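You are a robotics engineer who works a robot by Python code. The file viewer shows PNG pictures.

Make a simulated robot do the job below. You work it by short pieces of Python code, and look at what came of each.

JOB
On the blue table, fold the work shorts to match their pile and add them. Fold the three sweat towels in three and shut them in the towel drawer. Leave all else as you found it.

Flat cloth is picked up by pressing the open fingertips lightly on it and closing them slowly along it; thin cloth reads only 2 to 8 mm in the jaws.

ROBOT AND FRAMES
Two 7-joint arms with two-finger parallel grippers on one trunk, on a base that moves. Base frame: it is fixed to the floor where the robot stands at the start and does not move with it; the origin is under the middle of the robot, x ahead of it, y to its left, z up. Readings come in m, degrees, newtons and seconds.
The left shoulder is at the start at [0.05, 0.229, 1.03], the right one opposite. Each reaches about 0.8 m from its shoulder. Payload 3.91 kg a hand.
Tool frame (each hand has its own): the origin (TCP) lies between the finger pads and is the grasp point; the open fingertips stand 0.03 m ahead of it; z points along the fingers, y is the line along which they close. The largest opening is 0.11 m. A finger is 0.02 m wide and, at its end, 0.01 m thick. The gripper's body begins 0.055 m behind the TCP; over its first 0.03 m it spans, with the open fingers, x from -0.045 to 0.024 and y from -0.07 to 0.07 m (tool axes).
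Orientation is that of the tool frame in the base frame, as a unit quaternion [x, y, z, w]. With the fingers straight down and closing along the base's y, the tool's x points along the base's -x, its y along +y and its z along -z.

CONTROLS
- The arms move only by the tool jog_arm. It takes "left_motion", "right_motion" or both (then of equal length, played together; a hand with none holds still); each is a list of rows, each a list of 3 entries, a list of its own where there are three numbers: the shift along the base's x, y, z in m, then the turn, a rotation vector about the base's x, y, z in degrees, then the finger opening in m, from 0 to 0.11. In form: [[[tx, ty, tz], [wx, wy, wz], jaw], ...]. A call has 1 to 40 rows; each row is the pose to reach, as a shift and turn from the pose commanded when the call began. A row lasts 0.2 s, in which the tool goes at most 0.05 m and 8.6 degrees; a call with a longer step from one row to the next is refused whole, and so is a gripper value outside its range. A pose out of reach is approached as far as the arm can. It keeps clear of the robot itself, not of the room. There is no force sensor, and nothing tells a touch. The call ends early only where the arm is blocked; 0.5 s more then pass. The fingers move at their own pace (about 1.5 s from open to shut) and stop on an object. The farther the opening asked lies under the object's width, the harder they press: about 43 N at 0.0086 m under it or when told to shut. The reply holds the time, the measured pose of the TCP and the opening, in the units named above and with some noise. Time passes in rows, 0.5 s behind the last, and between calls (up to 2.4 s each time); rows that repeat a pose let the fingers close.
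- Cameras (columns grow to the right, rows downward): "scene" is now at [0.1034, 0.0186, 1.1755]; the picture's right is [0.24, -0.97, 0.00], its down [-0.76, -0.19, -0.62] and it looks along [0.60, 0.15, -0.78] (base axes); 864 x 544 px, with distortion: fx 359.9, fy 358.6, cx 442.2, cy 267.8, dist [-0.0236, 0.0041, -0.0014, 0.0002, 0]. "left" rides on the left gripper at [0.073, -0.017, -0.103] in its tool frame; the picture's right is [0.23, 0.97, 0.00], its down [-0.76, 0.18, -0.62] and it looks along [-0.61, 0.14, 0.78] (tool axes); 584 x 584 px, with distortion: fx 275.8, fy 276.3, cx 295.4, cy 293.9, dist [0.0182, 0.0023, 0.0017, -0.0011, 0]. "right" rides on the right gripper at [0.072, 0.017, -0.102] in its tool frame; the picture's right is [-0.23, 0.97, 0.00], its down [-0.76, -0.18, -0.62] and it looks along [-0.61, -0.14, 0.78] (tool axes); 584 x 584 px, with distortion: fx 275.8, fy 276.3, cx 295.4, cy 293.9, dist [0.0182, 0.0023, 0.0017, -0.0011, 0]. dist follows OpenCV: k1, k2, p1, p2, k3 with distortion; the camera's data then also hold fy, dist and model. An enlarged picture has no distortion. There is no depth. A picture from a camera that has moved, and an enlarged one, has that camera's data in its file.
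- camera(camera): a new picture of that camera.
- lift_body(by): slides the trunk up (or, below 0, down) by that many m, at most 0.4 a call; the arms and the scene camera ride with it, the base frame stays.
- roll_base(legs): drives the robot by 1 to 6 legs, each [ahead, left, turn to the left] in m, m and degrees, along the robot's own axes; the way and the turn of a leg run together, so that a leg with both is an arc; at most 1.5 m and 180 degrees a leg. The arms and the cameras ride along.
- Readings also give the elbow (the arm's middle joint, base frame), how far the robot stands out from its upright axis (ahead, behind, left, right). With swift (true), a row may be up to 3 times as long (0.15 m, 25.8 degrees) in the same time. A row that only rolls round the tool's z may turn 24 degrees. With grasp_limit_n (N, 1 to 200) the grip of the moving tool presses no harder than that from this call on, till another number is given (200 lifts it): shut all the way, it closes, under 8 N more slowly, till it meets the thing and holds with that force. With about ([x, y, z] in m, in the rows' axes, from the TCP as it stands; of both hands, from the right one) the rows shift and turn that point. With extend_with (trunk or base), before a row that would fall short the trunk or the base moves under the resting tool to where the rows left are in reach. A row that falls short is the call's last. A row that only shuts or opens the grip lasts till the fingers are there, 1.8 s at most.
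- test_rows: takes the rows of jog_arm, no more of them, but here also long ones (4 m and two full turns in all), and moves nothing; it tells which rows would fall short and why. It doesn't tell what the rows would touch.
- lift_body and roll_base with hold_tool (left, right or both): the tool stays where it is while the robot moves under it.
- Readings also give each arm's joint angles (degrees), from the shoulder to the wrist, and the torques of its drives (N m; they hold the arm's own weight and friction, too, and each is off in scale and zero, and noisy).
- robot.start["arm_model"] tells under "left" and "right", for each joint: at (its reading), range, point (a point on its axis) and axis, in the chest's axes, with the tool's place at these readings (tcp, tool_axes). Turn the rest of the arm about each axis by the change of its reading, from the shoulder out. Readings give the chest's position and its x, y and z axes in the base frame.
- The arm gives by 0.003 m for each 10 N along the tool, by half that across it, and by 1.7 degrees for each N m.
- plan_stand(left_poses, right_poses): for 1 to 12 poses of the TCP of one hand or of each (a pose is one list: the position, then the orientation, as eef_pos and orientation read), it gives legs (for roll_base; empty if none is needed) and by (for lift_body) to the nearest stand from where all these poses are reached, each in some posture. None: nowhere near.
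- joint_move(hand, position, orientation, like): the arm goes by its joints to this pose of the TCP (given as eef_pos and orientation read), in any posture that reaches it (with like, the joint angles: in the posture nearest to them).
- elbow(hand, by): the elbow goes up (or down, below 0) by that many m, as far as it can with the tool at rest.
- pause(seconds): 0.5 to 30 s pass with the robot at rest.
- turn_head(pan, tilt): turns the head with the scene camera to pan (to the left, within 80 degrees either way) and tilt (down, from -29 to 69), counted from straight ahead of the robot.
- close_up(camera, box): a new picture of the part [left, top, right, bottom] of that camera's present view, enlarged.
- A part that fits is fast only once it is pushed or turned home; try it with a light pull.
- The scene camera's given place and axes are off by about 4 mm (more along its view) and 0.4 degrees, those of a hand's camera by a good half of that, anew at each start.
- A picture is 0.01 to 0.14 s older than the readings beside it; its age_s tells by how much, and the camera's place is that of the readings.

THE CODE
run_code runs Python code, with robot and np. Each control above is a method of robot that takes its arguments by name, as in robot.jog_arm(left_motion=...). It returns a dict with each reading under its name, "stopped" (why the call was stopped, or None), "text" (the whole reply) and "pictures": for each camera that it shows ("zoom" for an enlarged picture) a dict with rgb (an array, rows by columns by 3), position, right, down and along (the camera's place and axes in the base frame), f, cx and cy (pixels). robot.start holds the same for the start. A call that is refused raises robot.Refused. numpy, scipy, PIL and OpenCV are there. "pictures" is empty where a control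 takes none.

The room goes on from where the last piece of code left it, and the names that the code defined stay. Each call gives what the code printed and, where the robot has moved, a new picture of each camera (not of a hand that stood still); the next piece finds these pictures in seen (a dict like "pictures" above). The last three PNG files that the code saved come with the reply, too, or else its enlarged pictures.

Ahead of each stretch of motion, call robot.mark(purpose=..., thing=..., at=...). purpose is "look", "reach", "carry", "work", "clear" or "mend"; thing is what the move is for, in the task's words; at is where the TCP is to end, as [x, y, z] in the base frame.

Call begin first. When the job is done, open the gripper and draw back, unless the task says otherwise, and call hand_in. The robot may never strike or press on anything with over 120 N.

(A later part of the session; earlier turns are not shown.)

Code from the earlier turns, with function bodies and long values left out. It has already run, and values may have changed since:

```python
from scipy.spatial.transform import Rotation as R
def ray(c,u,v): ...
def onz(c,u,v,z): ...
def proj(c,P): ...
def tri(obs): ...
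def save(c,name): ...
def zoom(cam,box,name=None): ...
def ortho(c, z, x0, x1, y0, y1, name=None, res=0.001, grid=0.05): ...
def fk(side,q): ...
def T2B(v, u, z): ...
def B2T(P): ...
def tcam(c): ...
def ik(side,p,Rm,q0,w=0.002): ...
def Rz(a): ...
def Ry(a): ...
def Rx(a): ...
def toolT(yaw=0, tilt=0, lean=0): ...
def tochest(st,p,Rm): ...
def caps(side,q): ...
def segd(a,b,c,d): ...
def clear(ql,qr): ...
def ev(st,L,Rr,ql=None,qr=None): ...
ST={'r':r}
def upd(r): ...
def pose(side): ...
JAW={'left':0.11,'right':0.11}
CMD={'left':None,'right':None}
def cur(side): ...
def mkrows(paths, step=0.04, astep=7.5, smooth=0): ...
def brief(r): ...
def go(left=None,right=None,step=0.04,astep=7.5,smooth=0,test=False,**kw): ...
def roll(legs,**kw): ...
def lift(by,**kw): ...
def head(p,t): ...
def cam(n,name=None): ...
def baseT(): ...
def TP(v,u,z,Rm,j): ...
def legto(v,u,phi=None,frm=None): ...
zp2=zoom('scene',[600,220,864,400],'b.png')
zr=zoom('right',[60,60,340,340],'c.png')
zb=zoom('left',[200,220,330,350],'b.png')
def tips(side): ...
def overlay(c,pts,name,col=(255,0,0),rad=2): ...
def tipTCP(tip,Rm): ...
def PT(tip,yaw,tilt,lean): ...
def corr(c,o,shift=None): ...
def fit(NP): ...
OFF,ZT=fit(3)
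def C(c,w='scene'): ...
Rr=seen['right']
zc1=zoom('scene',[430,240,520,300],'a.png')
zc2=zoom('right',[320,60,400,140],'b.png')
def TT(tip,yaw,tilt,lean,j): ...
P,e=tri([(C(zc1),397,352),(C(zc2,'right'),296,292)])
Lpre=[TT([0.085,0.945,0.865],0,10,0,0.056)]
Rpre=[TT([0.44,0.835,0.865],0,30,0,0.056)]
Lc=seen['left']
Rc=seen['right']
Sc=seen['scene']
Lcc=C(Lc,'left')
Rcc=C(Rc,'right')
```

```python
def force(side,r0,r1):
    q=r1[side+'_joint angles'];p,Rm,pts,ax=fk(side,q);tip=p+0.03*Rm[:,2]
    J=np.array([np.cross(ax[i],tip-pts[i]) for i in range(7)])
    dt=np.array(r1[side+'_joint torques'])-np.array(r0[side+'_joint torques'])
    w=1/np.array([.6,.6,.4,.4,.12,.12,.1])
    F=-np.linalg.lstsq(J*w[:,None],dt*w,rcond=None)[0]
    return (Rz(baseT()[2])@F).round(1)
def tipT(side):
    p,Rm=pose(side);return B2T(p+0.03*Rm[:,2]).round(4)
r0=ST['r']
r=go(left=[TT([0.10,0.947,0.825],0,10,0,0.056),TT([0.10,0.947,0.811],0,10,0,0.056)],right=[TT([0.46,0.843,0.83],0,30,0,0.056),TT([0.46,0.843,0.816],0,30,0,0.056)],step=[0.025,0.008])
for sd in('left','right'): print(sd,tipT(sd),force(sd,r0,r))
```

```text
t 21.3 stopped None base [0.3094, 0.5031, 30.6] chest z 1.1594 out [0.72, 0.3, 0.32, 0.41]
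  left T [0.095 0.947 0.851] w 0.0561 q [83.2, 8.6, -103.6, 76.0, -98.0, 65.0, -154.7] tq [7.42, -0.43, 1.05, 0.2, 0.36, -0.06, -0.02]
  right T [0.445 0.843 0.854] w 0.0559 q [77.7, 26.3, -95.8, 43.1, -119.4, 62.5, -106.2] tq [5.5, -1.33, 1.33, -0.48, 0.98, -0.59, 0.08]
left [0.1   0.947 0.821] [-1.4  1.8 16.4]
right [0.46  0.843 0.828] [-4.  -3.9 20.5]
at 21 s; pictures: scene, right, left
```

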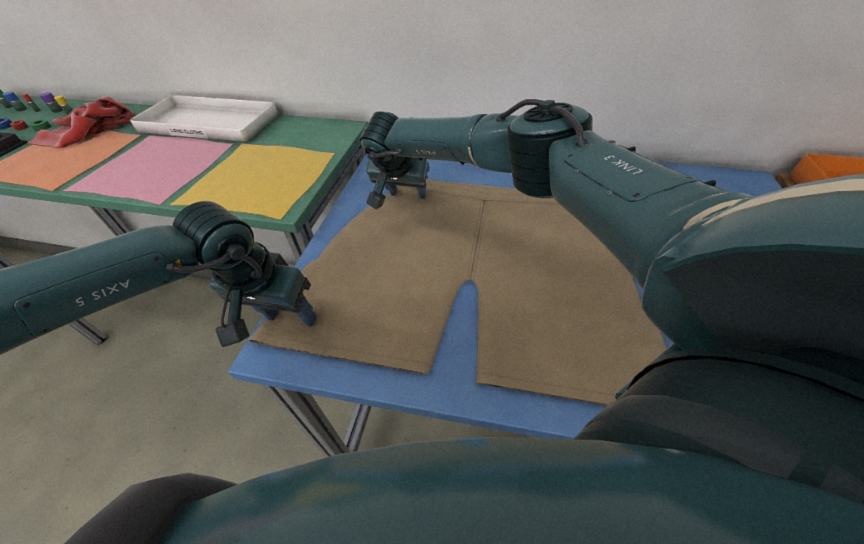

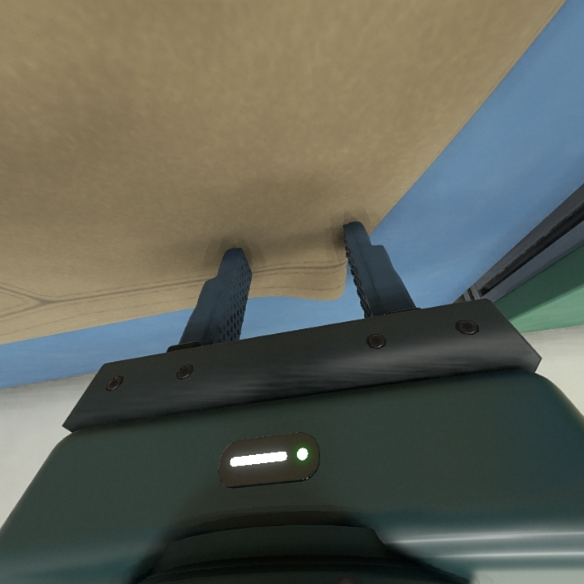

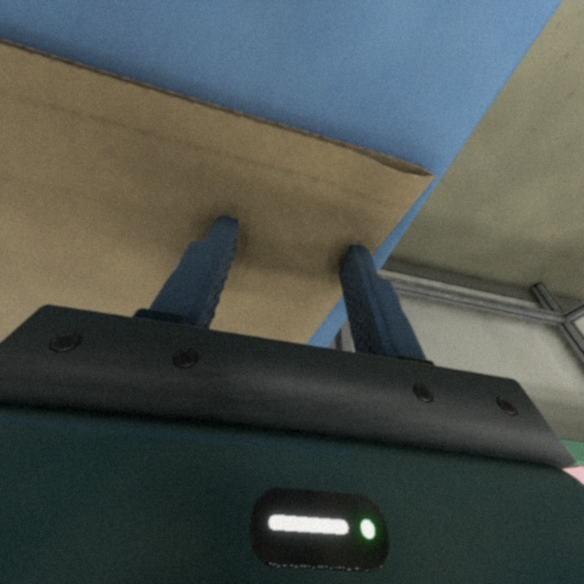

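```python
robot.mark(purpose='work',thing='work shorts',at=[float(x) for x in T2B(0.095,0.921,0.85)])
Lp=[TT([0.10,0.947-0.026*k/8,0.815],0,10,0,0.056*(1-k/8)) for k in range(1,9)]
Rp=[TT([0.46,0.843-0.026*k/8,0.822],0,30,0,0.056*(1-k/8)) for k in range(1,9)]
def rawrows(side,wps):
    p0,R0=cur(side)
    return [[[float(x) for x in np.array(p)-p0],[float(x) for x in R.from_matrix(Rm@R0.T).as_rotvec(degrees=True)],float(np.clip(j,0,0.11))] for p,Rm,j in wps]
def raw(left=None,right=None,test=False,**kw):
    paths={k:v for k,v in(('left',left),('right',right)) if v}
    rows={sd+'_motion':rawrows(sd,w) for sd,w in paths.items()}
    if test:
        r=robot.test_rows(**rows);print(r['text']);return r
    r=upd(robot.jog_arm(**rows,**kw))
    for sd in paths:
        JAW[sd]=paths[sd][-1][2]
        CMD[sd]=(np.array(paths[sd][-1][0],float),paths[sd][-1][1]) if not r['stopped'] else None
    brief(r)
    if r['stopped']: print(r['text'])
    return r
r=raw(left=Lp+Lp[-1:]*2,right=Rp+Rp[-1:]*2)
for sd in('left','right'): print(sd,tipT(sd),force(sd,r0,r))
```

```text
t 23.4 stopped None base [0.3095, 0.5031, 30.6] chest z 1.1587 out [0.69, 0.3, 0.31, 0.44]
  left T [0.097 0.923 0.851] w 0.0088 q [83.4, 6.7, -103.8, 78.0, -99.2, 65.5, -150.5] tq [9.3, -0.78, 2.32, 0.81, 0.62, 0.24, 0.04]
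  right T [0.444 0.821 0.855] w 0.0065 q [78.2, 32.7, -96.5, 52.4, -120.6, 63.1, -103.3] tq [9.59, 3.09, 2.16, -2.49, -0.04, 0.64, -0.06]
left [0.102 0.923 0.821] [ 1.6  2.3 10.6]
right [0.459 0.821 0.829] [-2.5  3.2 10.5]
at 23 s; pictures: scene, right, left
```

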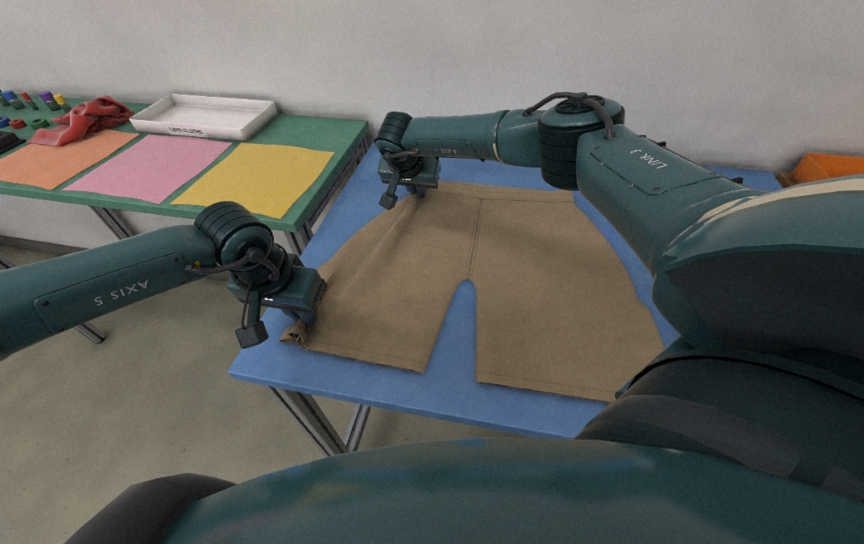

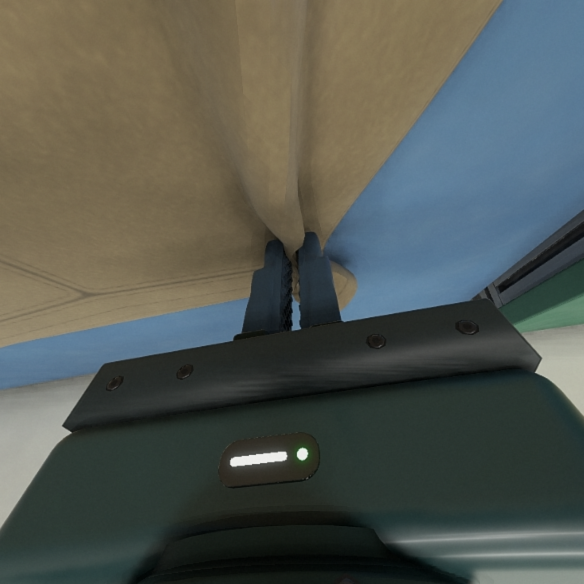

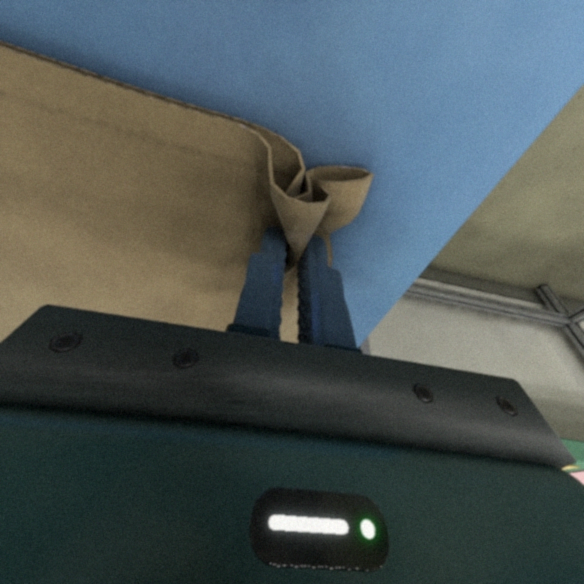

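```python
robot.mark(purpose='work',thing='work shorts',at=[float(x) for x in T2B(0.095,0.435,0.87)])
r=go(left=[TT([0.10,0.912,0.87],0,10,0,0),TT([0.10,0.888,0.92],0,10,0,0),TT([0.10,0.85,0.96],0,10,0,0)],
     right=[TT([0.46,0.814,0.845],0,30,0,0),TT([0.46,0.806,0.865],0,30,0,0),TT([0.46,0.794,0.882],0,30,0,0)],step=0.028)
zs=zoom('scene',[190,120,520,390],'a.png')
```

```text
t 25.1 stopped None base [0.3095, 0.5031, 30.6] chest z 1.1589 out [0.68, 0.3, 0.3, 0.48]
  left T [0.096 0.85  0.989] w 0.0042 q [96.6, 2.2, -94.3, 86.4, -89.5, 78.9, -140.4] tq [13.17, 1.88, 6.31, -0.86, 0.1, -0.05, -0.03]
  right T [0.444 0.794 0.908] w 0.0055 q [83.8, 40.5, -95.8, 63.7, -119.5, 69.9, -103.4] tq [15.57, 1.47, 5.9, -1.38, -0.62, -0.15, -0.06]
at 25 s; pictures: scene, right, left, a.png
```

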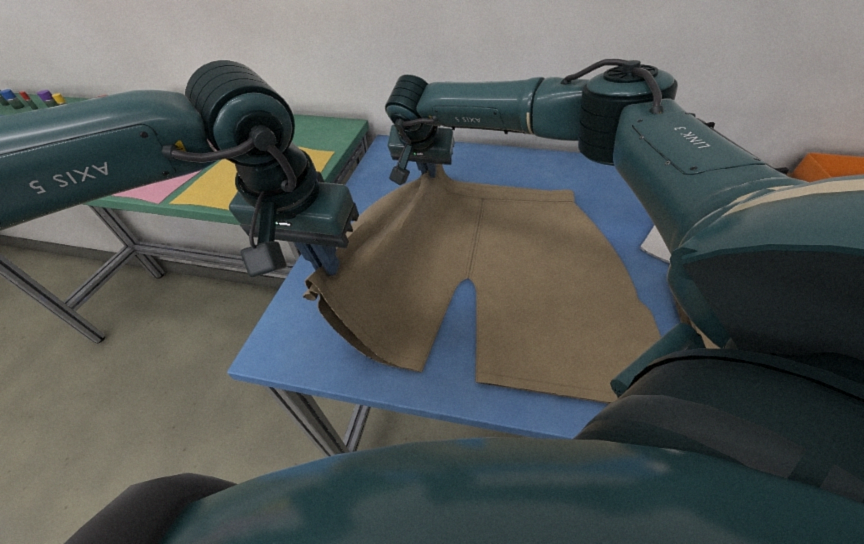

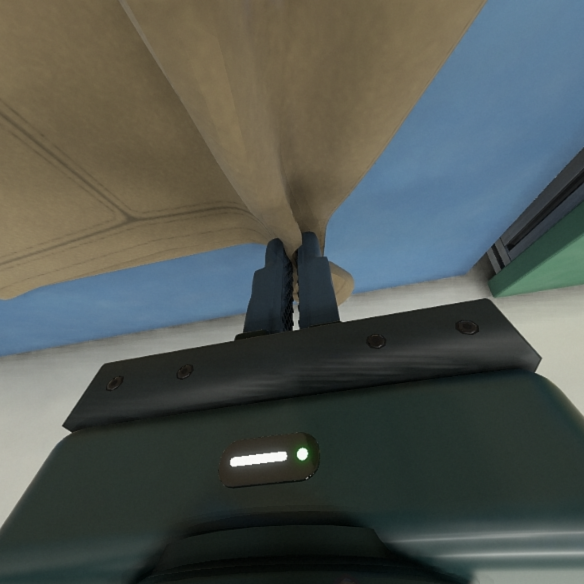

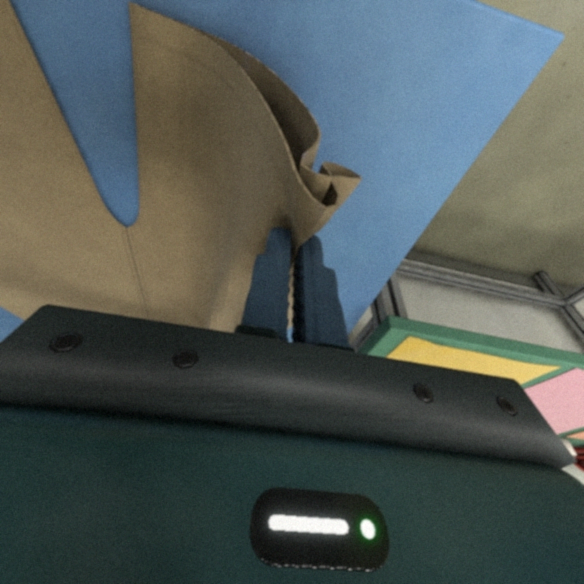

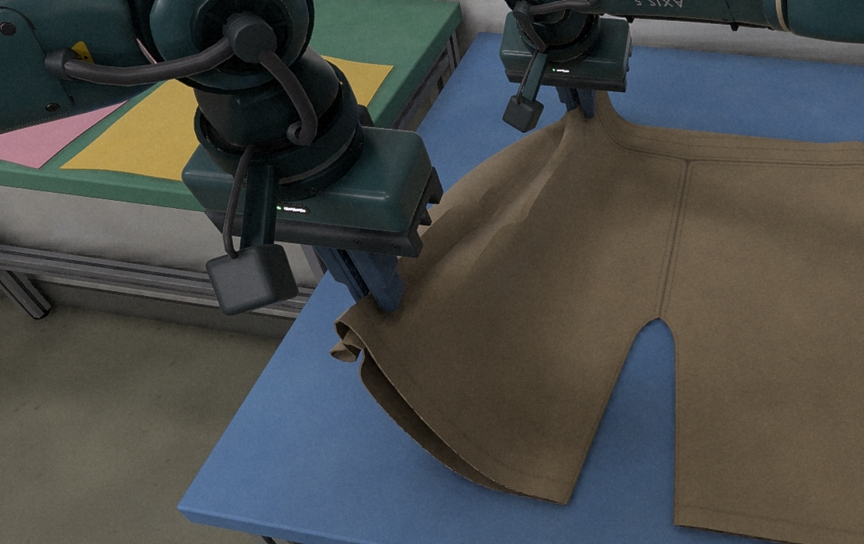

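```python
b=baseT()
r=roll([legto(-0.28,b[1]-0.09,45)],hold_tool='right')
print(baseT(),tipT('left'),tipT('right'))
if not r['stopped']:
    b=baseT()
    r=roll([legto(-0.28,b[1]-0.22,45)])
    print(baseT(),tipT('left'),tipT('right'))
```

```text
t 27.9 stopped None base [0.2943, 0.4146, 31.5] chest z 1.1587 out [0.74, 0.3, 0.3, 0.37]
  left T [0.096 0.764 0.989] w 0.0042 q [96.5, 2.2, -94.4, 86.3, -89.6, 78.8, -140.4] tq [13.46, 1.17, 6.43, -0.75, 0.11, -0.04, -0.04]
  right T [0.446 0.796 0.907] w 0.0055 q [82.8, 19.8, -94.1, 35.0, -116.5, 67.8, -111.5] tq [17.74, 1.19, 3.49, -1.35, -0.7, -0.36, 0.07]
[-0.275  0.524 45.5  ] [0.101 0.764 0.959] [0.46  0.795 0.881]
t 35.8 stopped stopped in leg 1: the robot was blocked; the commanded pose is now the measured one base [0.2494, 0.2664, 31.0] chest z 1.1588 out [0.74, 0.3, 0.3, 0.37]
  left T [0.096 0.608 0.989] w 0.0042 q [96.5, 2.2, -94.4, 86.2, -89.6, 78.8, -140.4] tq [13.71, 0.99, 6.17, -0.32, 0.07, -0.01, 0.02]
  right T [0.445 0.637 0.907] w 0.0055 q [82.8, 19.9, -94.1, 35.2, -116.5, 67.9, -111.3] tq [17.82, 0.96, 3.6, -0.94, -0.57, -0.35, -0.05]
[-0.282  0.369 45.   ] [0.101 0.608 0.959] [0.46  0.637 0.881]
at 36 s; pictures: scene, right, left
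```

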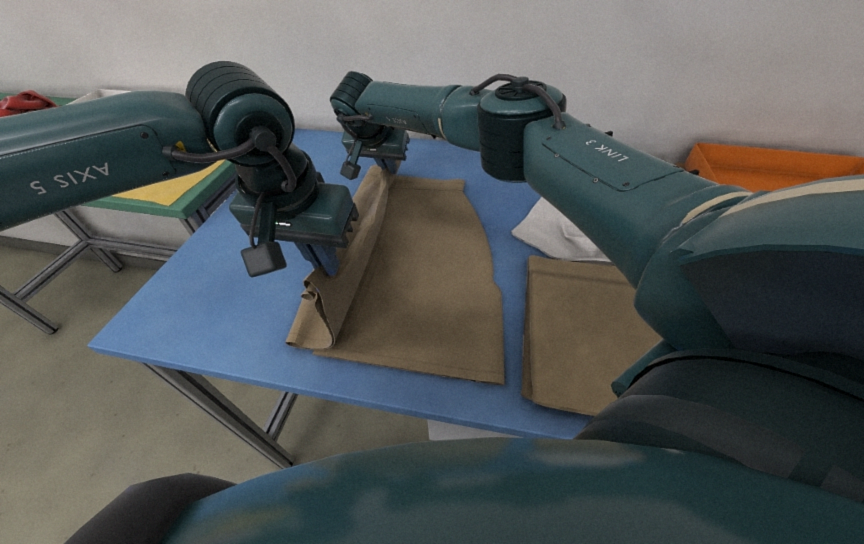

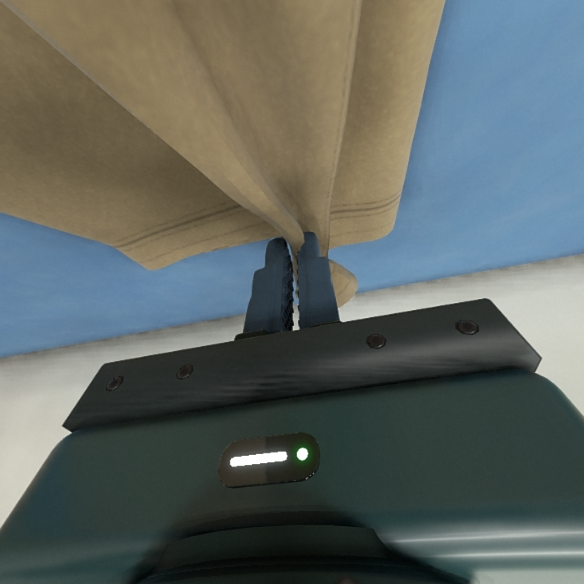

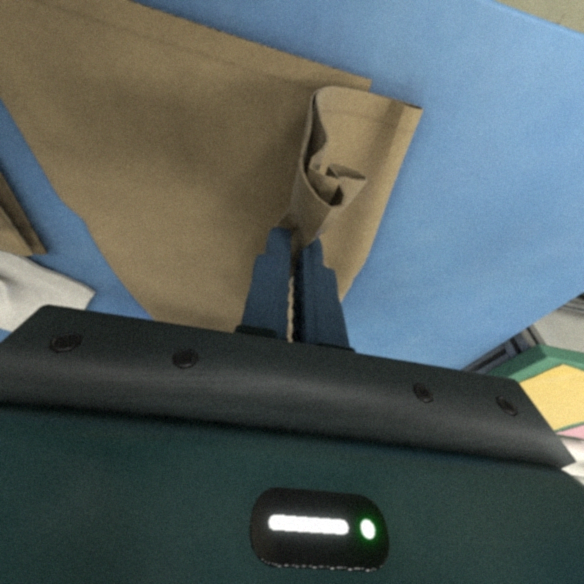

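```python
Sc=seen['scene']
im=ortho(tcam(C(Sc)),ZT+0.005,-0.05,0.7,0.1,0.9,'c.png',res=0.001)
b=baseT();st=(b[0],b[1],b[2],1.159)
qL=ST['r']['left_joint angles'];qR=ST['r']['right_joint angles']
for (ul,tl,ll) in [(0.435,10,0),(0.435,25,0),(0.435,25,20),(0.38,25,0),(0.36,30,-10)]:
    o=ev(st,PT([0.10,ul,0.84],0,tl,ll),PT([0.46,ul+0.105,0.845],0,30,ll),qL,qR);print(ul,tl,ll,o[2:],o[0].round(0),o[1].round(0))
Lp=[TT([0.10,0.53,0.94],0,16,0,0),TT([0.10,0.47,0.895],0,22,0,0),TT([0.10,0.437,0.84],0,25,0,0),TT([0.10,0.37,0.84],0,25,0,0)]
Rp=[TT([0.46,0.59,0.88],0,30,0,0),TT([0.46,0.558,0.868],0,30,0,0),TT([0.46,0.541,0.845],0,30,0,0),TT([0.46,0.48,0.845],0,30,0,0)]
go(left=Lp,right=Rp,test=True)
```

```text
0.435 10 0 (np.float64(0.0), np.float64(0.0), np.float64(0.084)) [  83.  -22. -103.   78. -103.   73. -122.] [  80.   41.  -96.   63. -121.   66. -102.]
0.435 25 0 (np.float64(0.0), np.float64(0.0), np.float64(0.102)) [  80.  -16. -105.   92. -124.   69. -107.] [  80.   41.  -96.   63. -121.   66. -102.]
0.435 25 20 (np.float64(0.005), np.float64(0.0), np.float64(0.077)) [  50.  -22.  -90.   87. -161.  101. -132.] [  74.   53.  -90.   74. -123.   49.  -94.]
0.38 25 0 (np.float64(0.001), np.float64(0.0), np.float64(0.075)) [  57.  -22.  -92.   87. -144.   86. -119.] [  80.   51.  -97.   73. -123.   65. -101.]
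0.36 30 -10 (np.float64(0.0), np.float64(0.0), np.float64(0.089)) [  73.  -21. -104.   92. -134.   66.  -99.] [  81.   49. -100.   71. -123.   72. -105.]
left hand would fall short: row 8 (row 8: the arm would meet the robot's body; short by 0.006 m and 0.0 degrees; no clear posture reaches the last pose from here; it does with the base -0.1 m ahead and 0.0 to the left; it does with the tool turned by [-13.0, 3.0, -6.0] degrees about the base axes; with extend_with the robot looks for a place from which the rows are in reach)
at 37 s; pictures: scene, c.png
```

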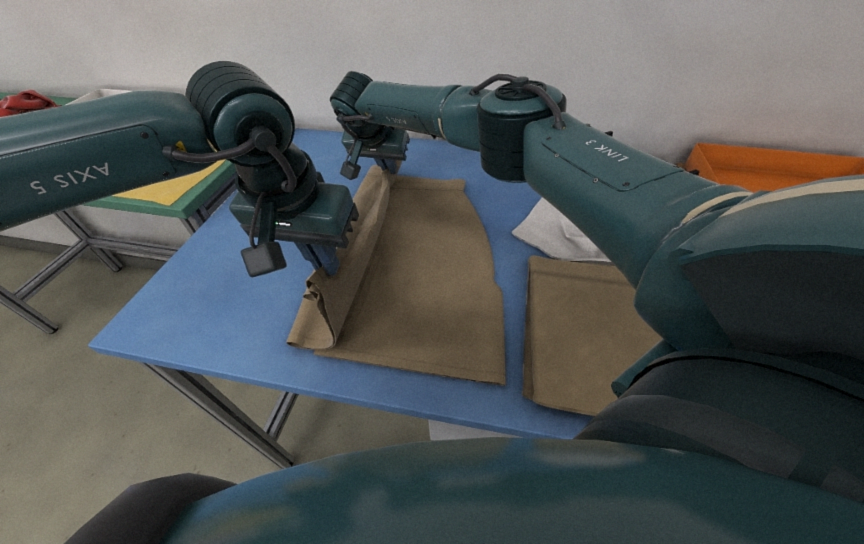

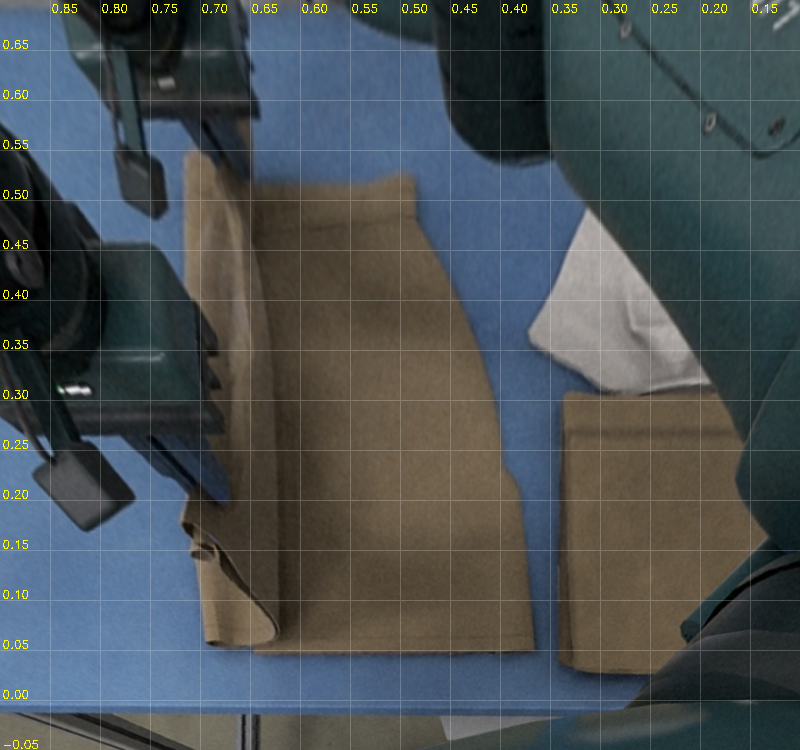

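```python
Lp=[TT([0.10,0.53,0.945],0,16,0,0),TT([0.10,0.47,0.90],0,22,0,0),TT([0.098,0.436,0.842],0,25,0,0)]
Rp=[TT([0.46,0.59,0.882],0,30,0,0),TT([0.46,0.558,0.87],0,30,0,0),TT([0.46,0.540,0.847],0,30,0,0)]
r=go(left=Lp,right=Rp,step=0.028,smooth=1)
zs=zoom('scene',[280,130,600,420],'a.png')
```

```text
t 39.0 stopped None base [0.2494, 0.2666, 31.0] chest z 1.1589 out [0.67, 0.3, 0.3, 0.48]
  left T [0.086 0.437 0.87 ] w 0.0042 q [86.3, -17.7, -109.0, 93.0, -120.3, 64.6, -103.4] tq [9.5, -1.72, 5.5, 1.63, 0.3, -0.43, -0.01]
  right T [0.445 0.54  0.872] w 0.0055 q [80.3, 41.4, -96.8, 63.6, -120.9, 66.1, -102.0] tq [15.61, 1.37, 5.97, -1.79, -0.82, -0.41, -0.02]
at 39 s; pictures: scene, right, left, a.png
```

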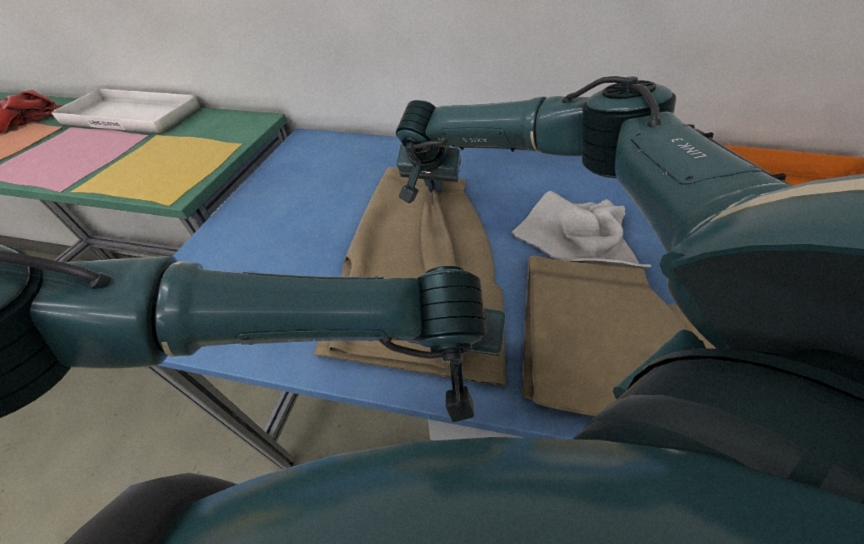

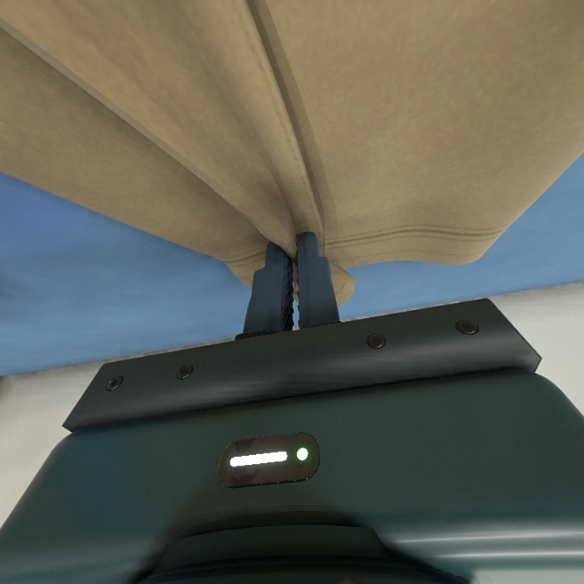

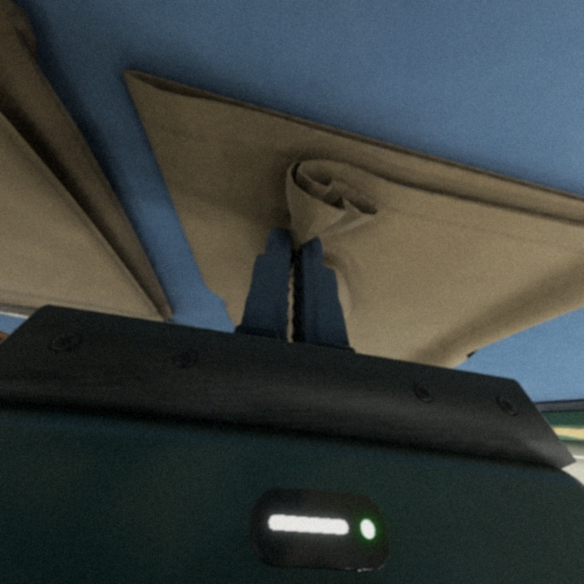

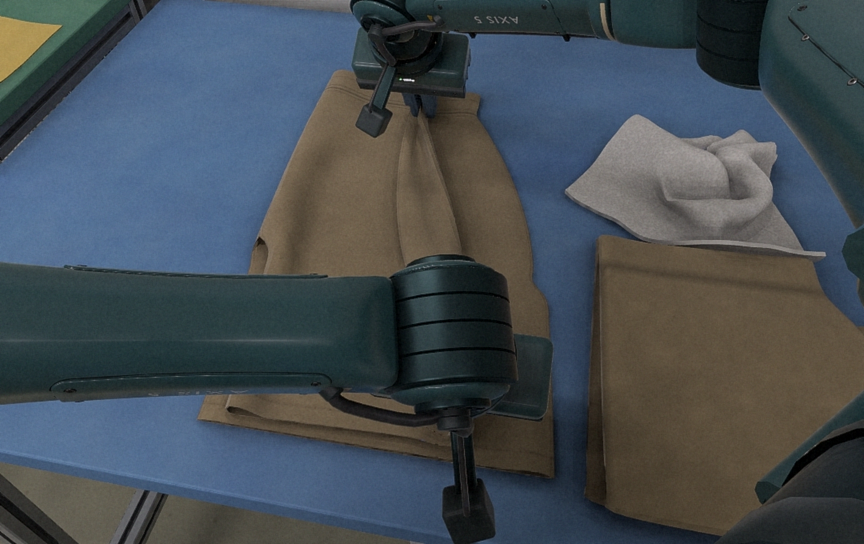

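```python
ortho(tcam(C(seen['left'],'left')),0.826,0.0,0.3,0.3,0.72,'a.png',res=0.0005)
ortho(tcam(C(seen['right'],'right')),0.828,0.3,0.6,0.38,0.75,'b.png',res=0.0005)
im=ortho(tcam(C(zs)),0.826,0.0,0.6,0.25,0.8,'c.png',res=0.0007)
```

```text
at 39 s; pictures: a.png, b.png, c.png
```

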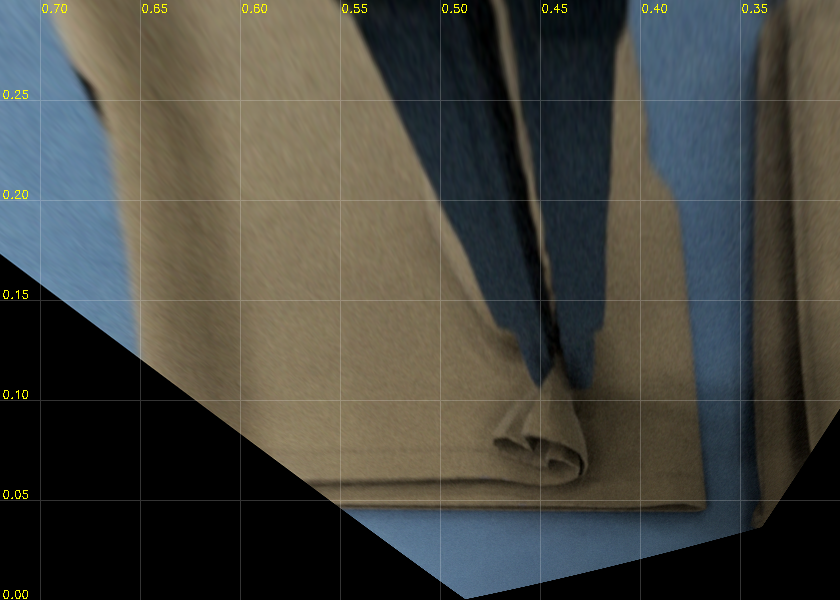

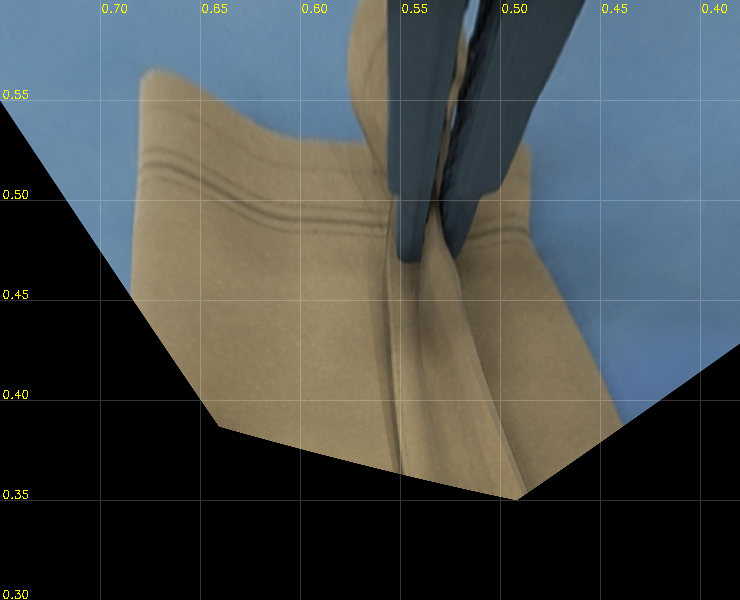

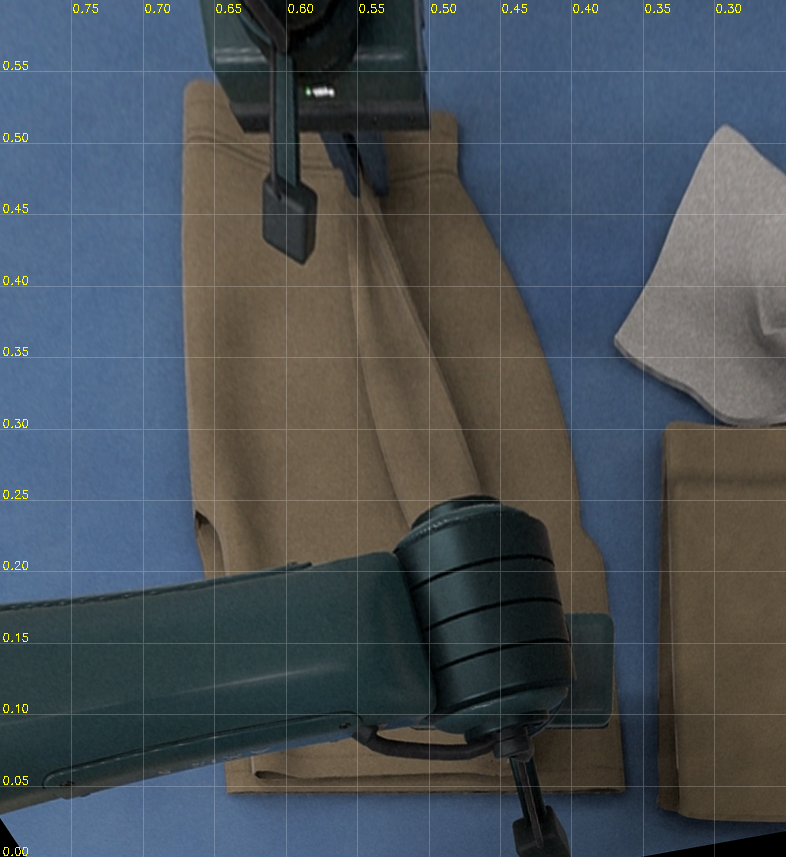

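```python
def FP(v,u,zlow,yaw,tilt,lean,w,sg=1):
    # the finger on the tool's sg*y side has its inner tip at (v,u) and its lowest corner at zlow
    Rm=toolT(yaw,tilt,lean)
    f=Rm@np.array([0,sg*max(w,0.004)/2,0.03])
    low=min((Rm@np.array([x,sg*(max(w,0.004)/2+y),0.03]))[2] for x in(-0.01,0.01) for y in(0,0.008))
    return TP(v-f[0],u-f[1],zlow-low,Rm,w)
Lp=[];Rp=[]
for k,(du,dz,ln,w) in enumerate([(0.003,0.006,-3,0),(0.004,0.001,-7,0.012),(0.003,0,-12,0.025),(0,0,-17,0.038),(-0.006,0,-22,0.046),(-0.016,0,-25,0.046),(-0.028,0,-25,0.046),(-0.04,0,-25,0.046),(-0.052,0,-25,0.046),(-0.064,0.001,-25,0.046),(-0.076,0.008,-25,0.046),(-0.084,0.03,-25,0.046),(-0.084,0.06,-25,0.046)]):
    Lp.append(FP(0.091,0.439+du,0.827+dz,0,27,ln,w));Rp.append(FP(0.456,0.543+du,0.831+dz,0,30,ln,w))
raw(left=Lp,right=Rp,test=True)
```

```text
every row is in reach
at 39 s; pictures: scene
```

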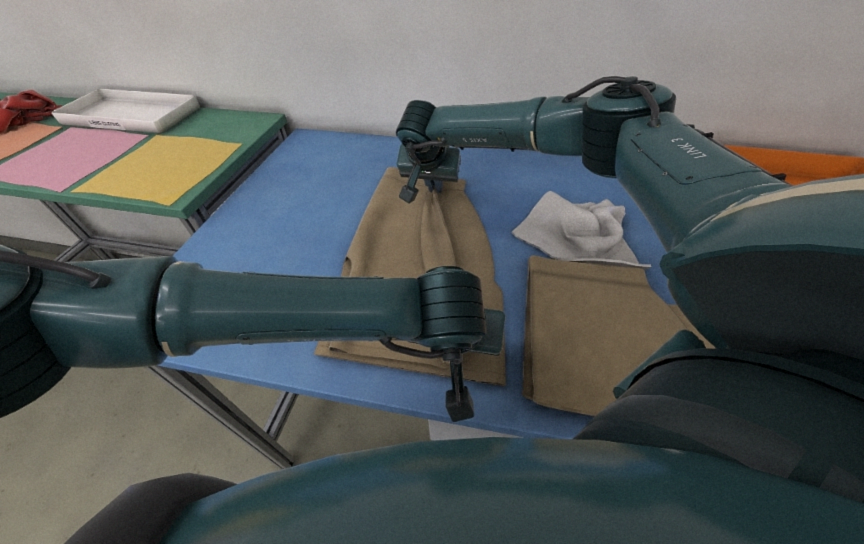

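```python
for a_,b_ in [((125,84),(338,445)),((508,548),(118,90))]:
    P,e=tri([(C(zr,'right'),*a_),(C(zp2),*b_)]);print('pile top',B2T(P),e)
robot.mark(purpose='work',thing='work shorts',at=[float(x) for x in Lp[-1][0]])
r0=ST['r']
r=raw(left=Lp[:5],right=Rp[:5])
for sd in('left','right'): print(sd,tipT(sd),force(sd,r0,r))
```

```text
pile top [0.025 0.324 0.839] [0.0010378069575551763, 0.0010378069575550791]
pile top [0.287 0.336 0.843] [0.0008519182444538507, 0.0008519182444535687]
t 40.6 stopped None base [0.2494, 0.2666, 31.0] chest z 1.1588 out [0.67, 0.3, 0.3, 0.45]
  left T [0.078 0.422 0.868] w 0.0462 q [79.0, -6.9, -106.2, 98.7, -124.0, 47.9, -101.3] tq [10.69, -0.89, 6.54, 0.84, -0.22, -0.5, 0.03]
  right T [0.441 0.526 0.872] w 0.0462 q [81.7, 30.9, -102.8, 51.5, -121.4, 80.7, -111.6] tq [15.08, 1.48, 4.41, -1.75, -0.54, 0.11, 0.05]
left [0.091 0.412 0.843] [-2.2 -1.1 -1.9]
right [0.456 0.516 0.848] [1.6 2.1 0.6]
at 41 s; pictures: scene, right, left
```

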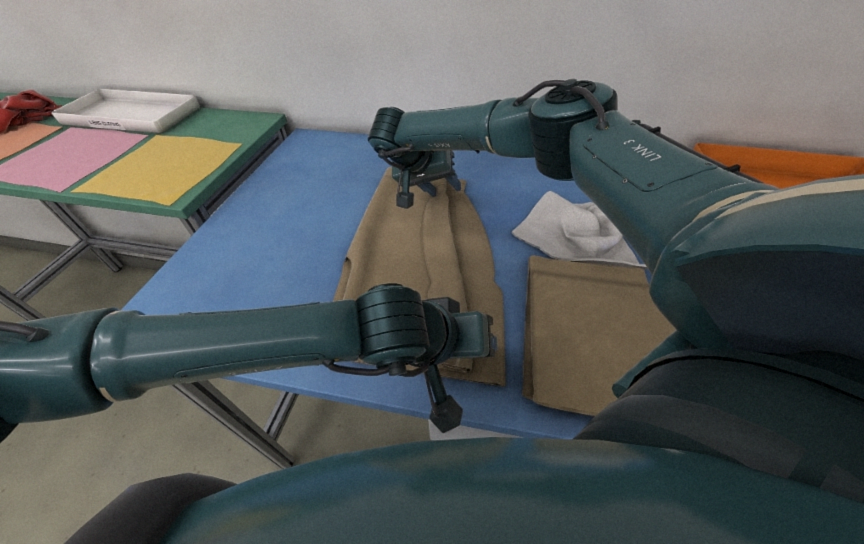

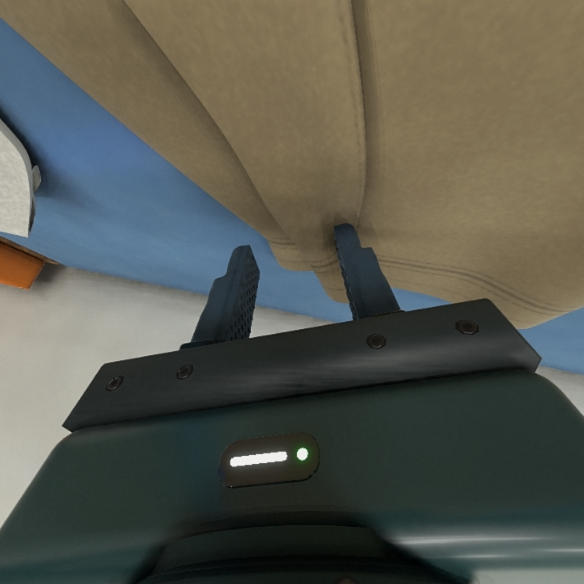

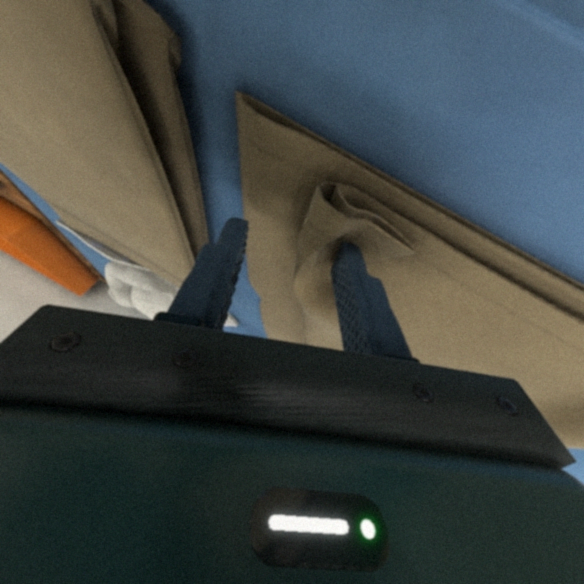

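```python
r=raw(left=Lp[5:],right=Rp[5:])
zs=zoom('scene',[280,130,600,420],'a.png')
```

```text
t 42.7 stopped None base [0.2494, 0.2666, 31.0] chest z 1.1587 out [0.61, 0.3, 0.3, 0.51]
  left T [0.078 0.346 0.929] w 0.0462 q [81.5, -17.1, -98.8, 97.4, -120.7, 55.1, -95.6] tq [8.91, -1.55, 6.55, 0.57, -0.29, -0.62, 0.01]
  right T [0.441 0.449 0.932] w 0.0462 q [89.4, 47.1, -103.9, 72.4, -122.4, 88.8, -112.1] tq [13.53, -0.31, 5.61, -1.77, -0.5, 0.24, 0.02]
at 43 s; pictures: scene, right, left, a.png
```

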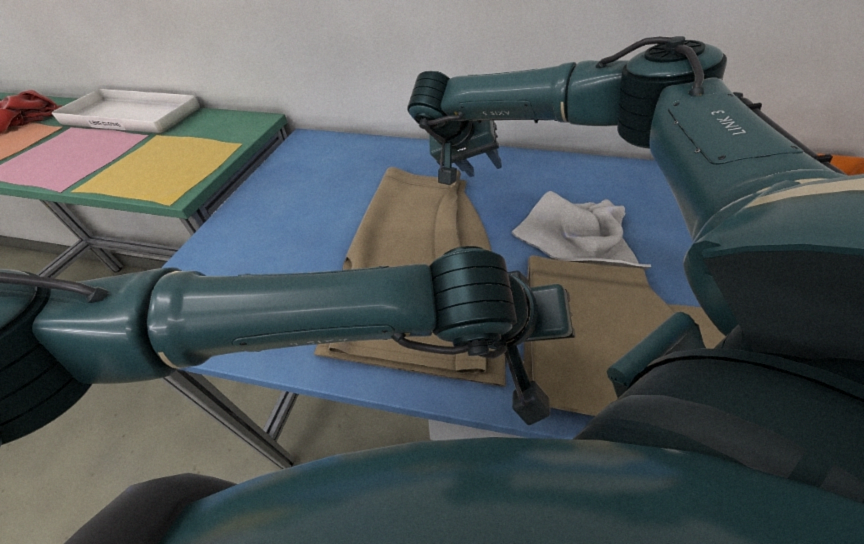

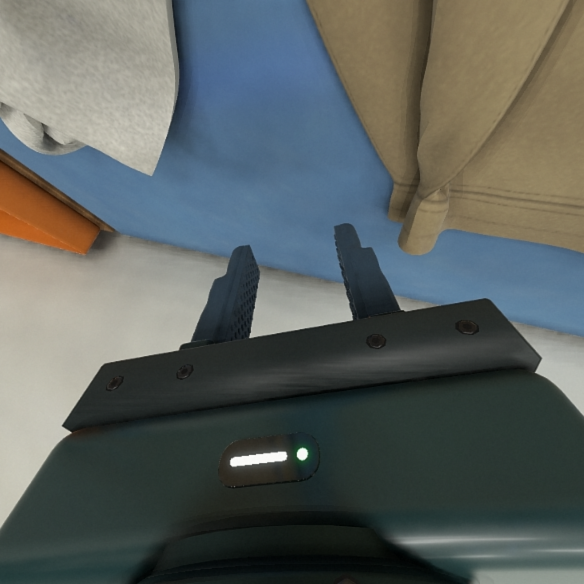

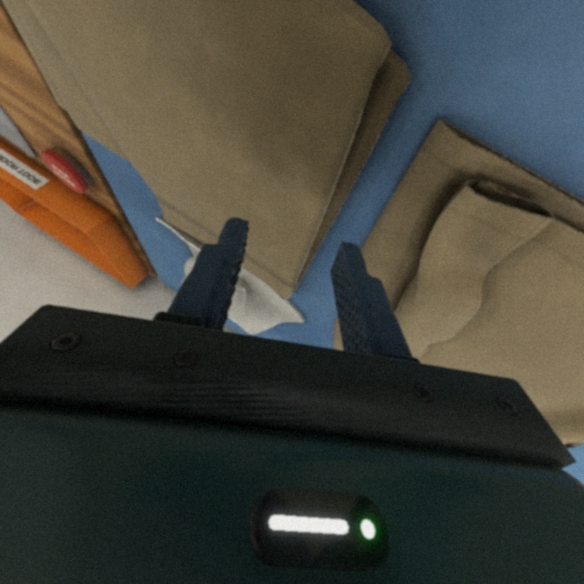

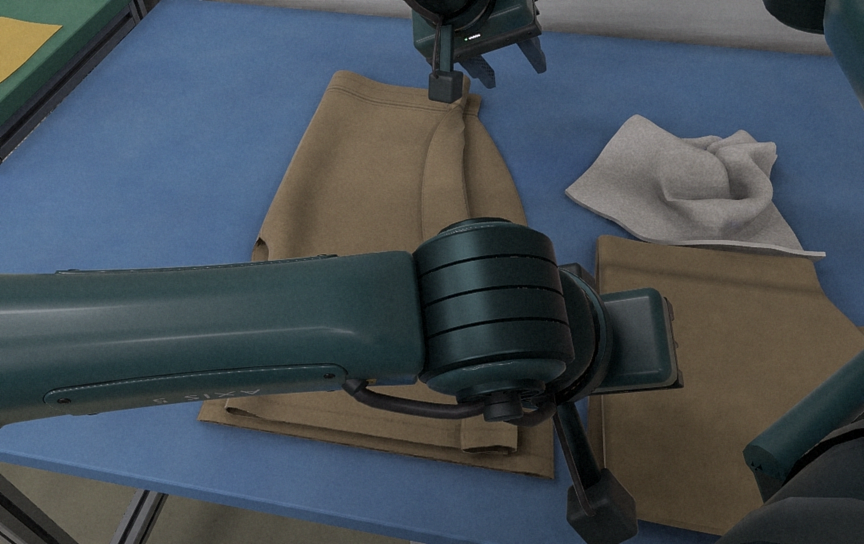

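```python
a_=ortho(tcam(C(seen['left'],'left')),0.83,0.0,0.35,0.3,0.65,'a.png',res=0.0005)
b_=ortho(tcam(C(seen['right'],'right')),0.83,0.28,0.6,0.36,0.7,'b.png',res=0.0005)
im=ortho(tcam(C(zs)),0.83,0.0,0.6,0.25,0.8,'c.png',res=0.0007)
```

```text
at 43 s; pictures: a.png, b.png, c.png
```

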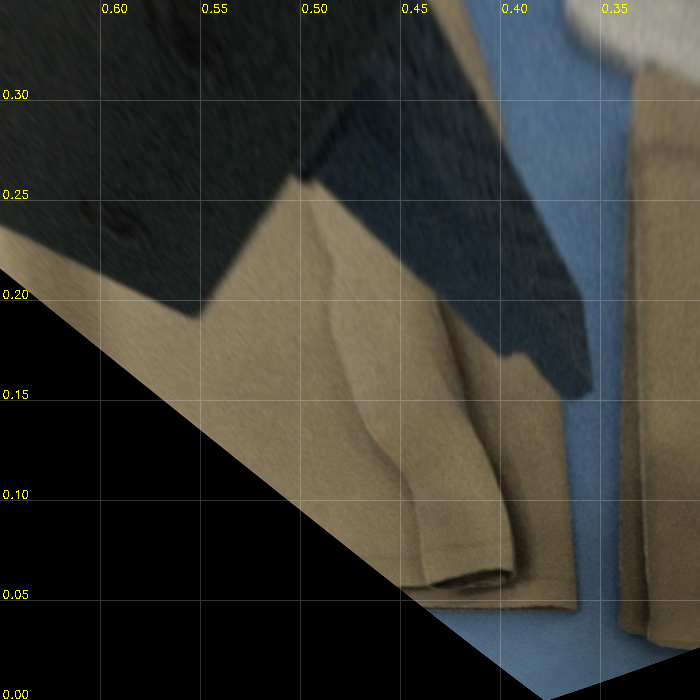

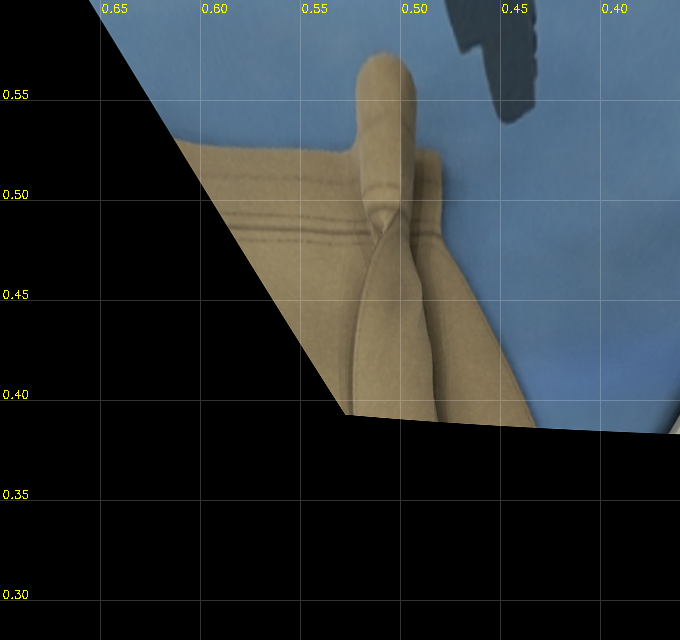

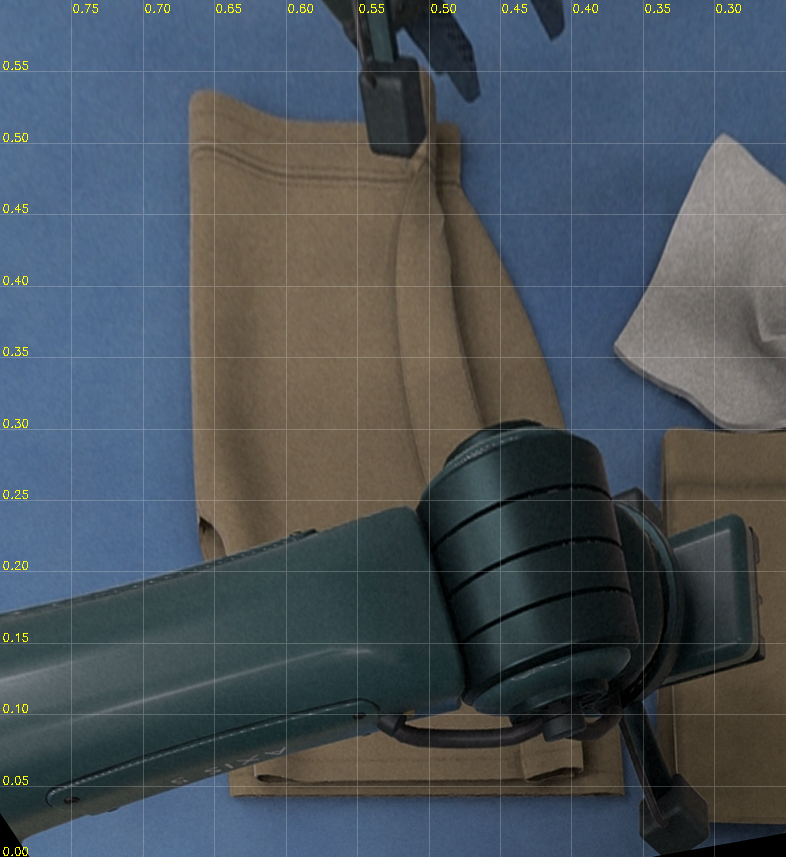

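```python
Lp=[FP(0.14,0.45,0.862,0,25,-22,0.042),FP(0.145,0.474,0.845,0,25,-22,0.042),FP(0.145,0.474,0.826,0,25,-22,0.042)]
Rp=[FP(0.37,0.515,0.866,0,27,-22,0.042),FP(0.35,0.524,0.849,0,27,-22,0.042),FP(0.35,0.524,0.830,0,27,-22,0.042)]
Ls=[FP(0.14,0.37,0.826,0,27,-27,0.042),FP(0.14,0.358,0.836,0,27,-27,0.042),FP(0.14,0.355,0.87,0,27,-27,0.042)]
Rs=[FP(0.35,0.42,0.830,0,27,-27,0.042),FP(0.35,0.408,0.84,0,27,-27,0.042),FP(0.35,0.405,0.874,0,27,-27,0.042)]
t=go(left=Lp+Ls,right=Rp+Rs,test=True)
if 'every row' in t['text']:
    robot.mark(purpose='mend',thing='work shorts',at=[float(x) for x in Ls[-1][0]])
    r0=ST['r']
    r=go(left=Lp,right=Rp,step=[0.04,0.025,0.012])
    for sd,p in(('left',Lp),('right',Rp)): print(sd,pose(sd)[0]-p[-1][0],force(sd,r0,r))
```

```text
every row is in reach
t 44.4 stopped None base [0.2494, 0.2666, 31.0] chest z 1.1588 out [0.59, 0.3, 0.3, 0.48]
  left T [0.133 0.466 0.865] w 0.0418 q [78.3, -7.1, -102.7, 83.9, -107.8, 45.6, -123.1] tq [12.65, -1.73, 6.49, 1.13, -0.08, -0.48, 0.08]
  right T [0.336 0.515 0.87 ] w 0.0418 q [82.5, 38.6, -102.8, 80.6, -120.8, 92.6, -93.2] tq [14.32, 0.99, 5.97, -0.59, -0.37, 0.32, 0.01]
left [ 0.001  0.001 -0.001] [ 4.1 -2.5 -5.3]
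right [-0.     0.001  0.   ] [ 1.4  0.1 -1.6]
at 44 s; pictures: scene, right, left
```

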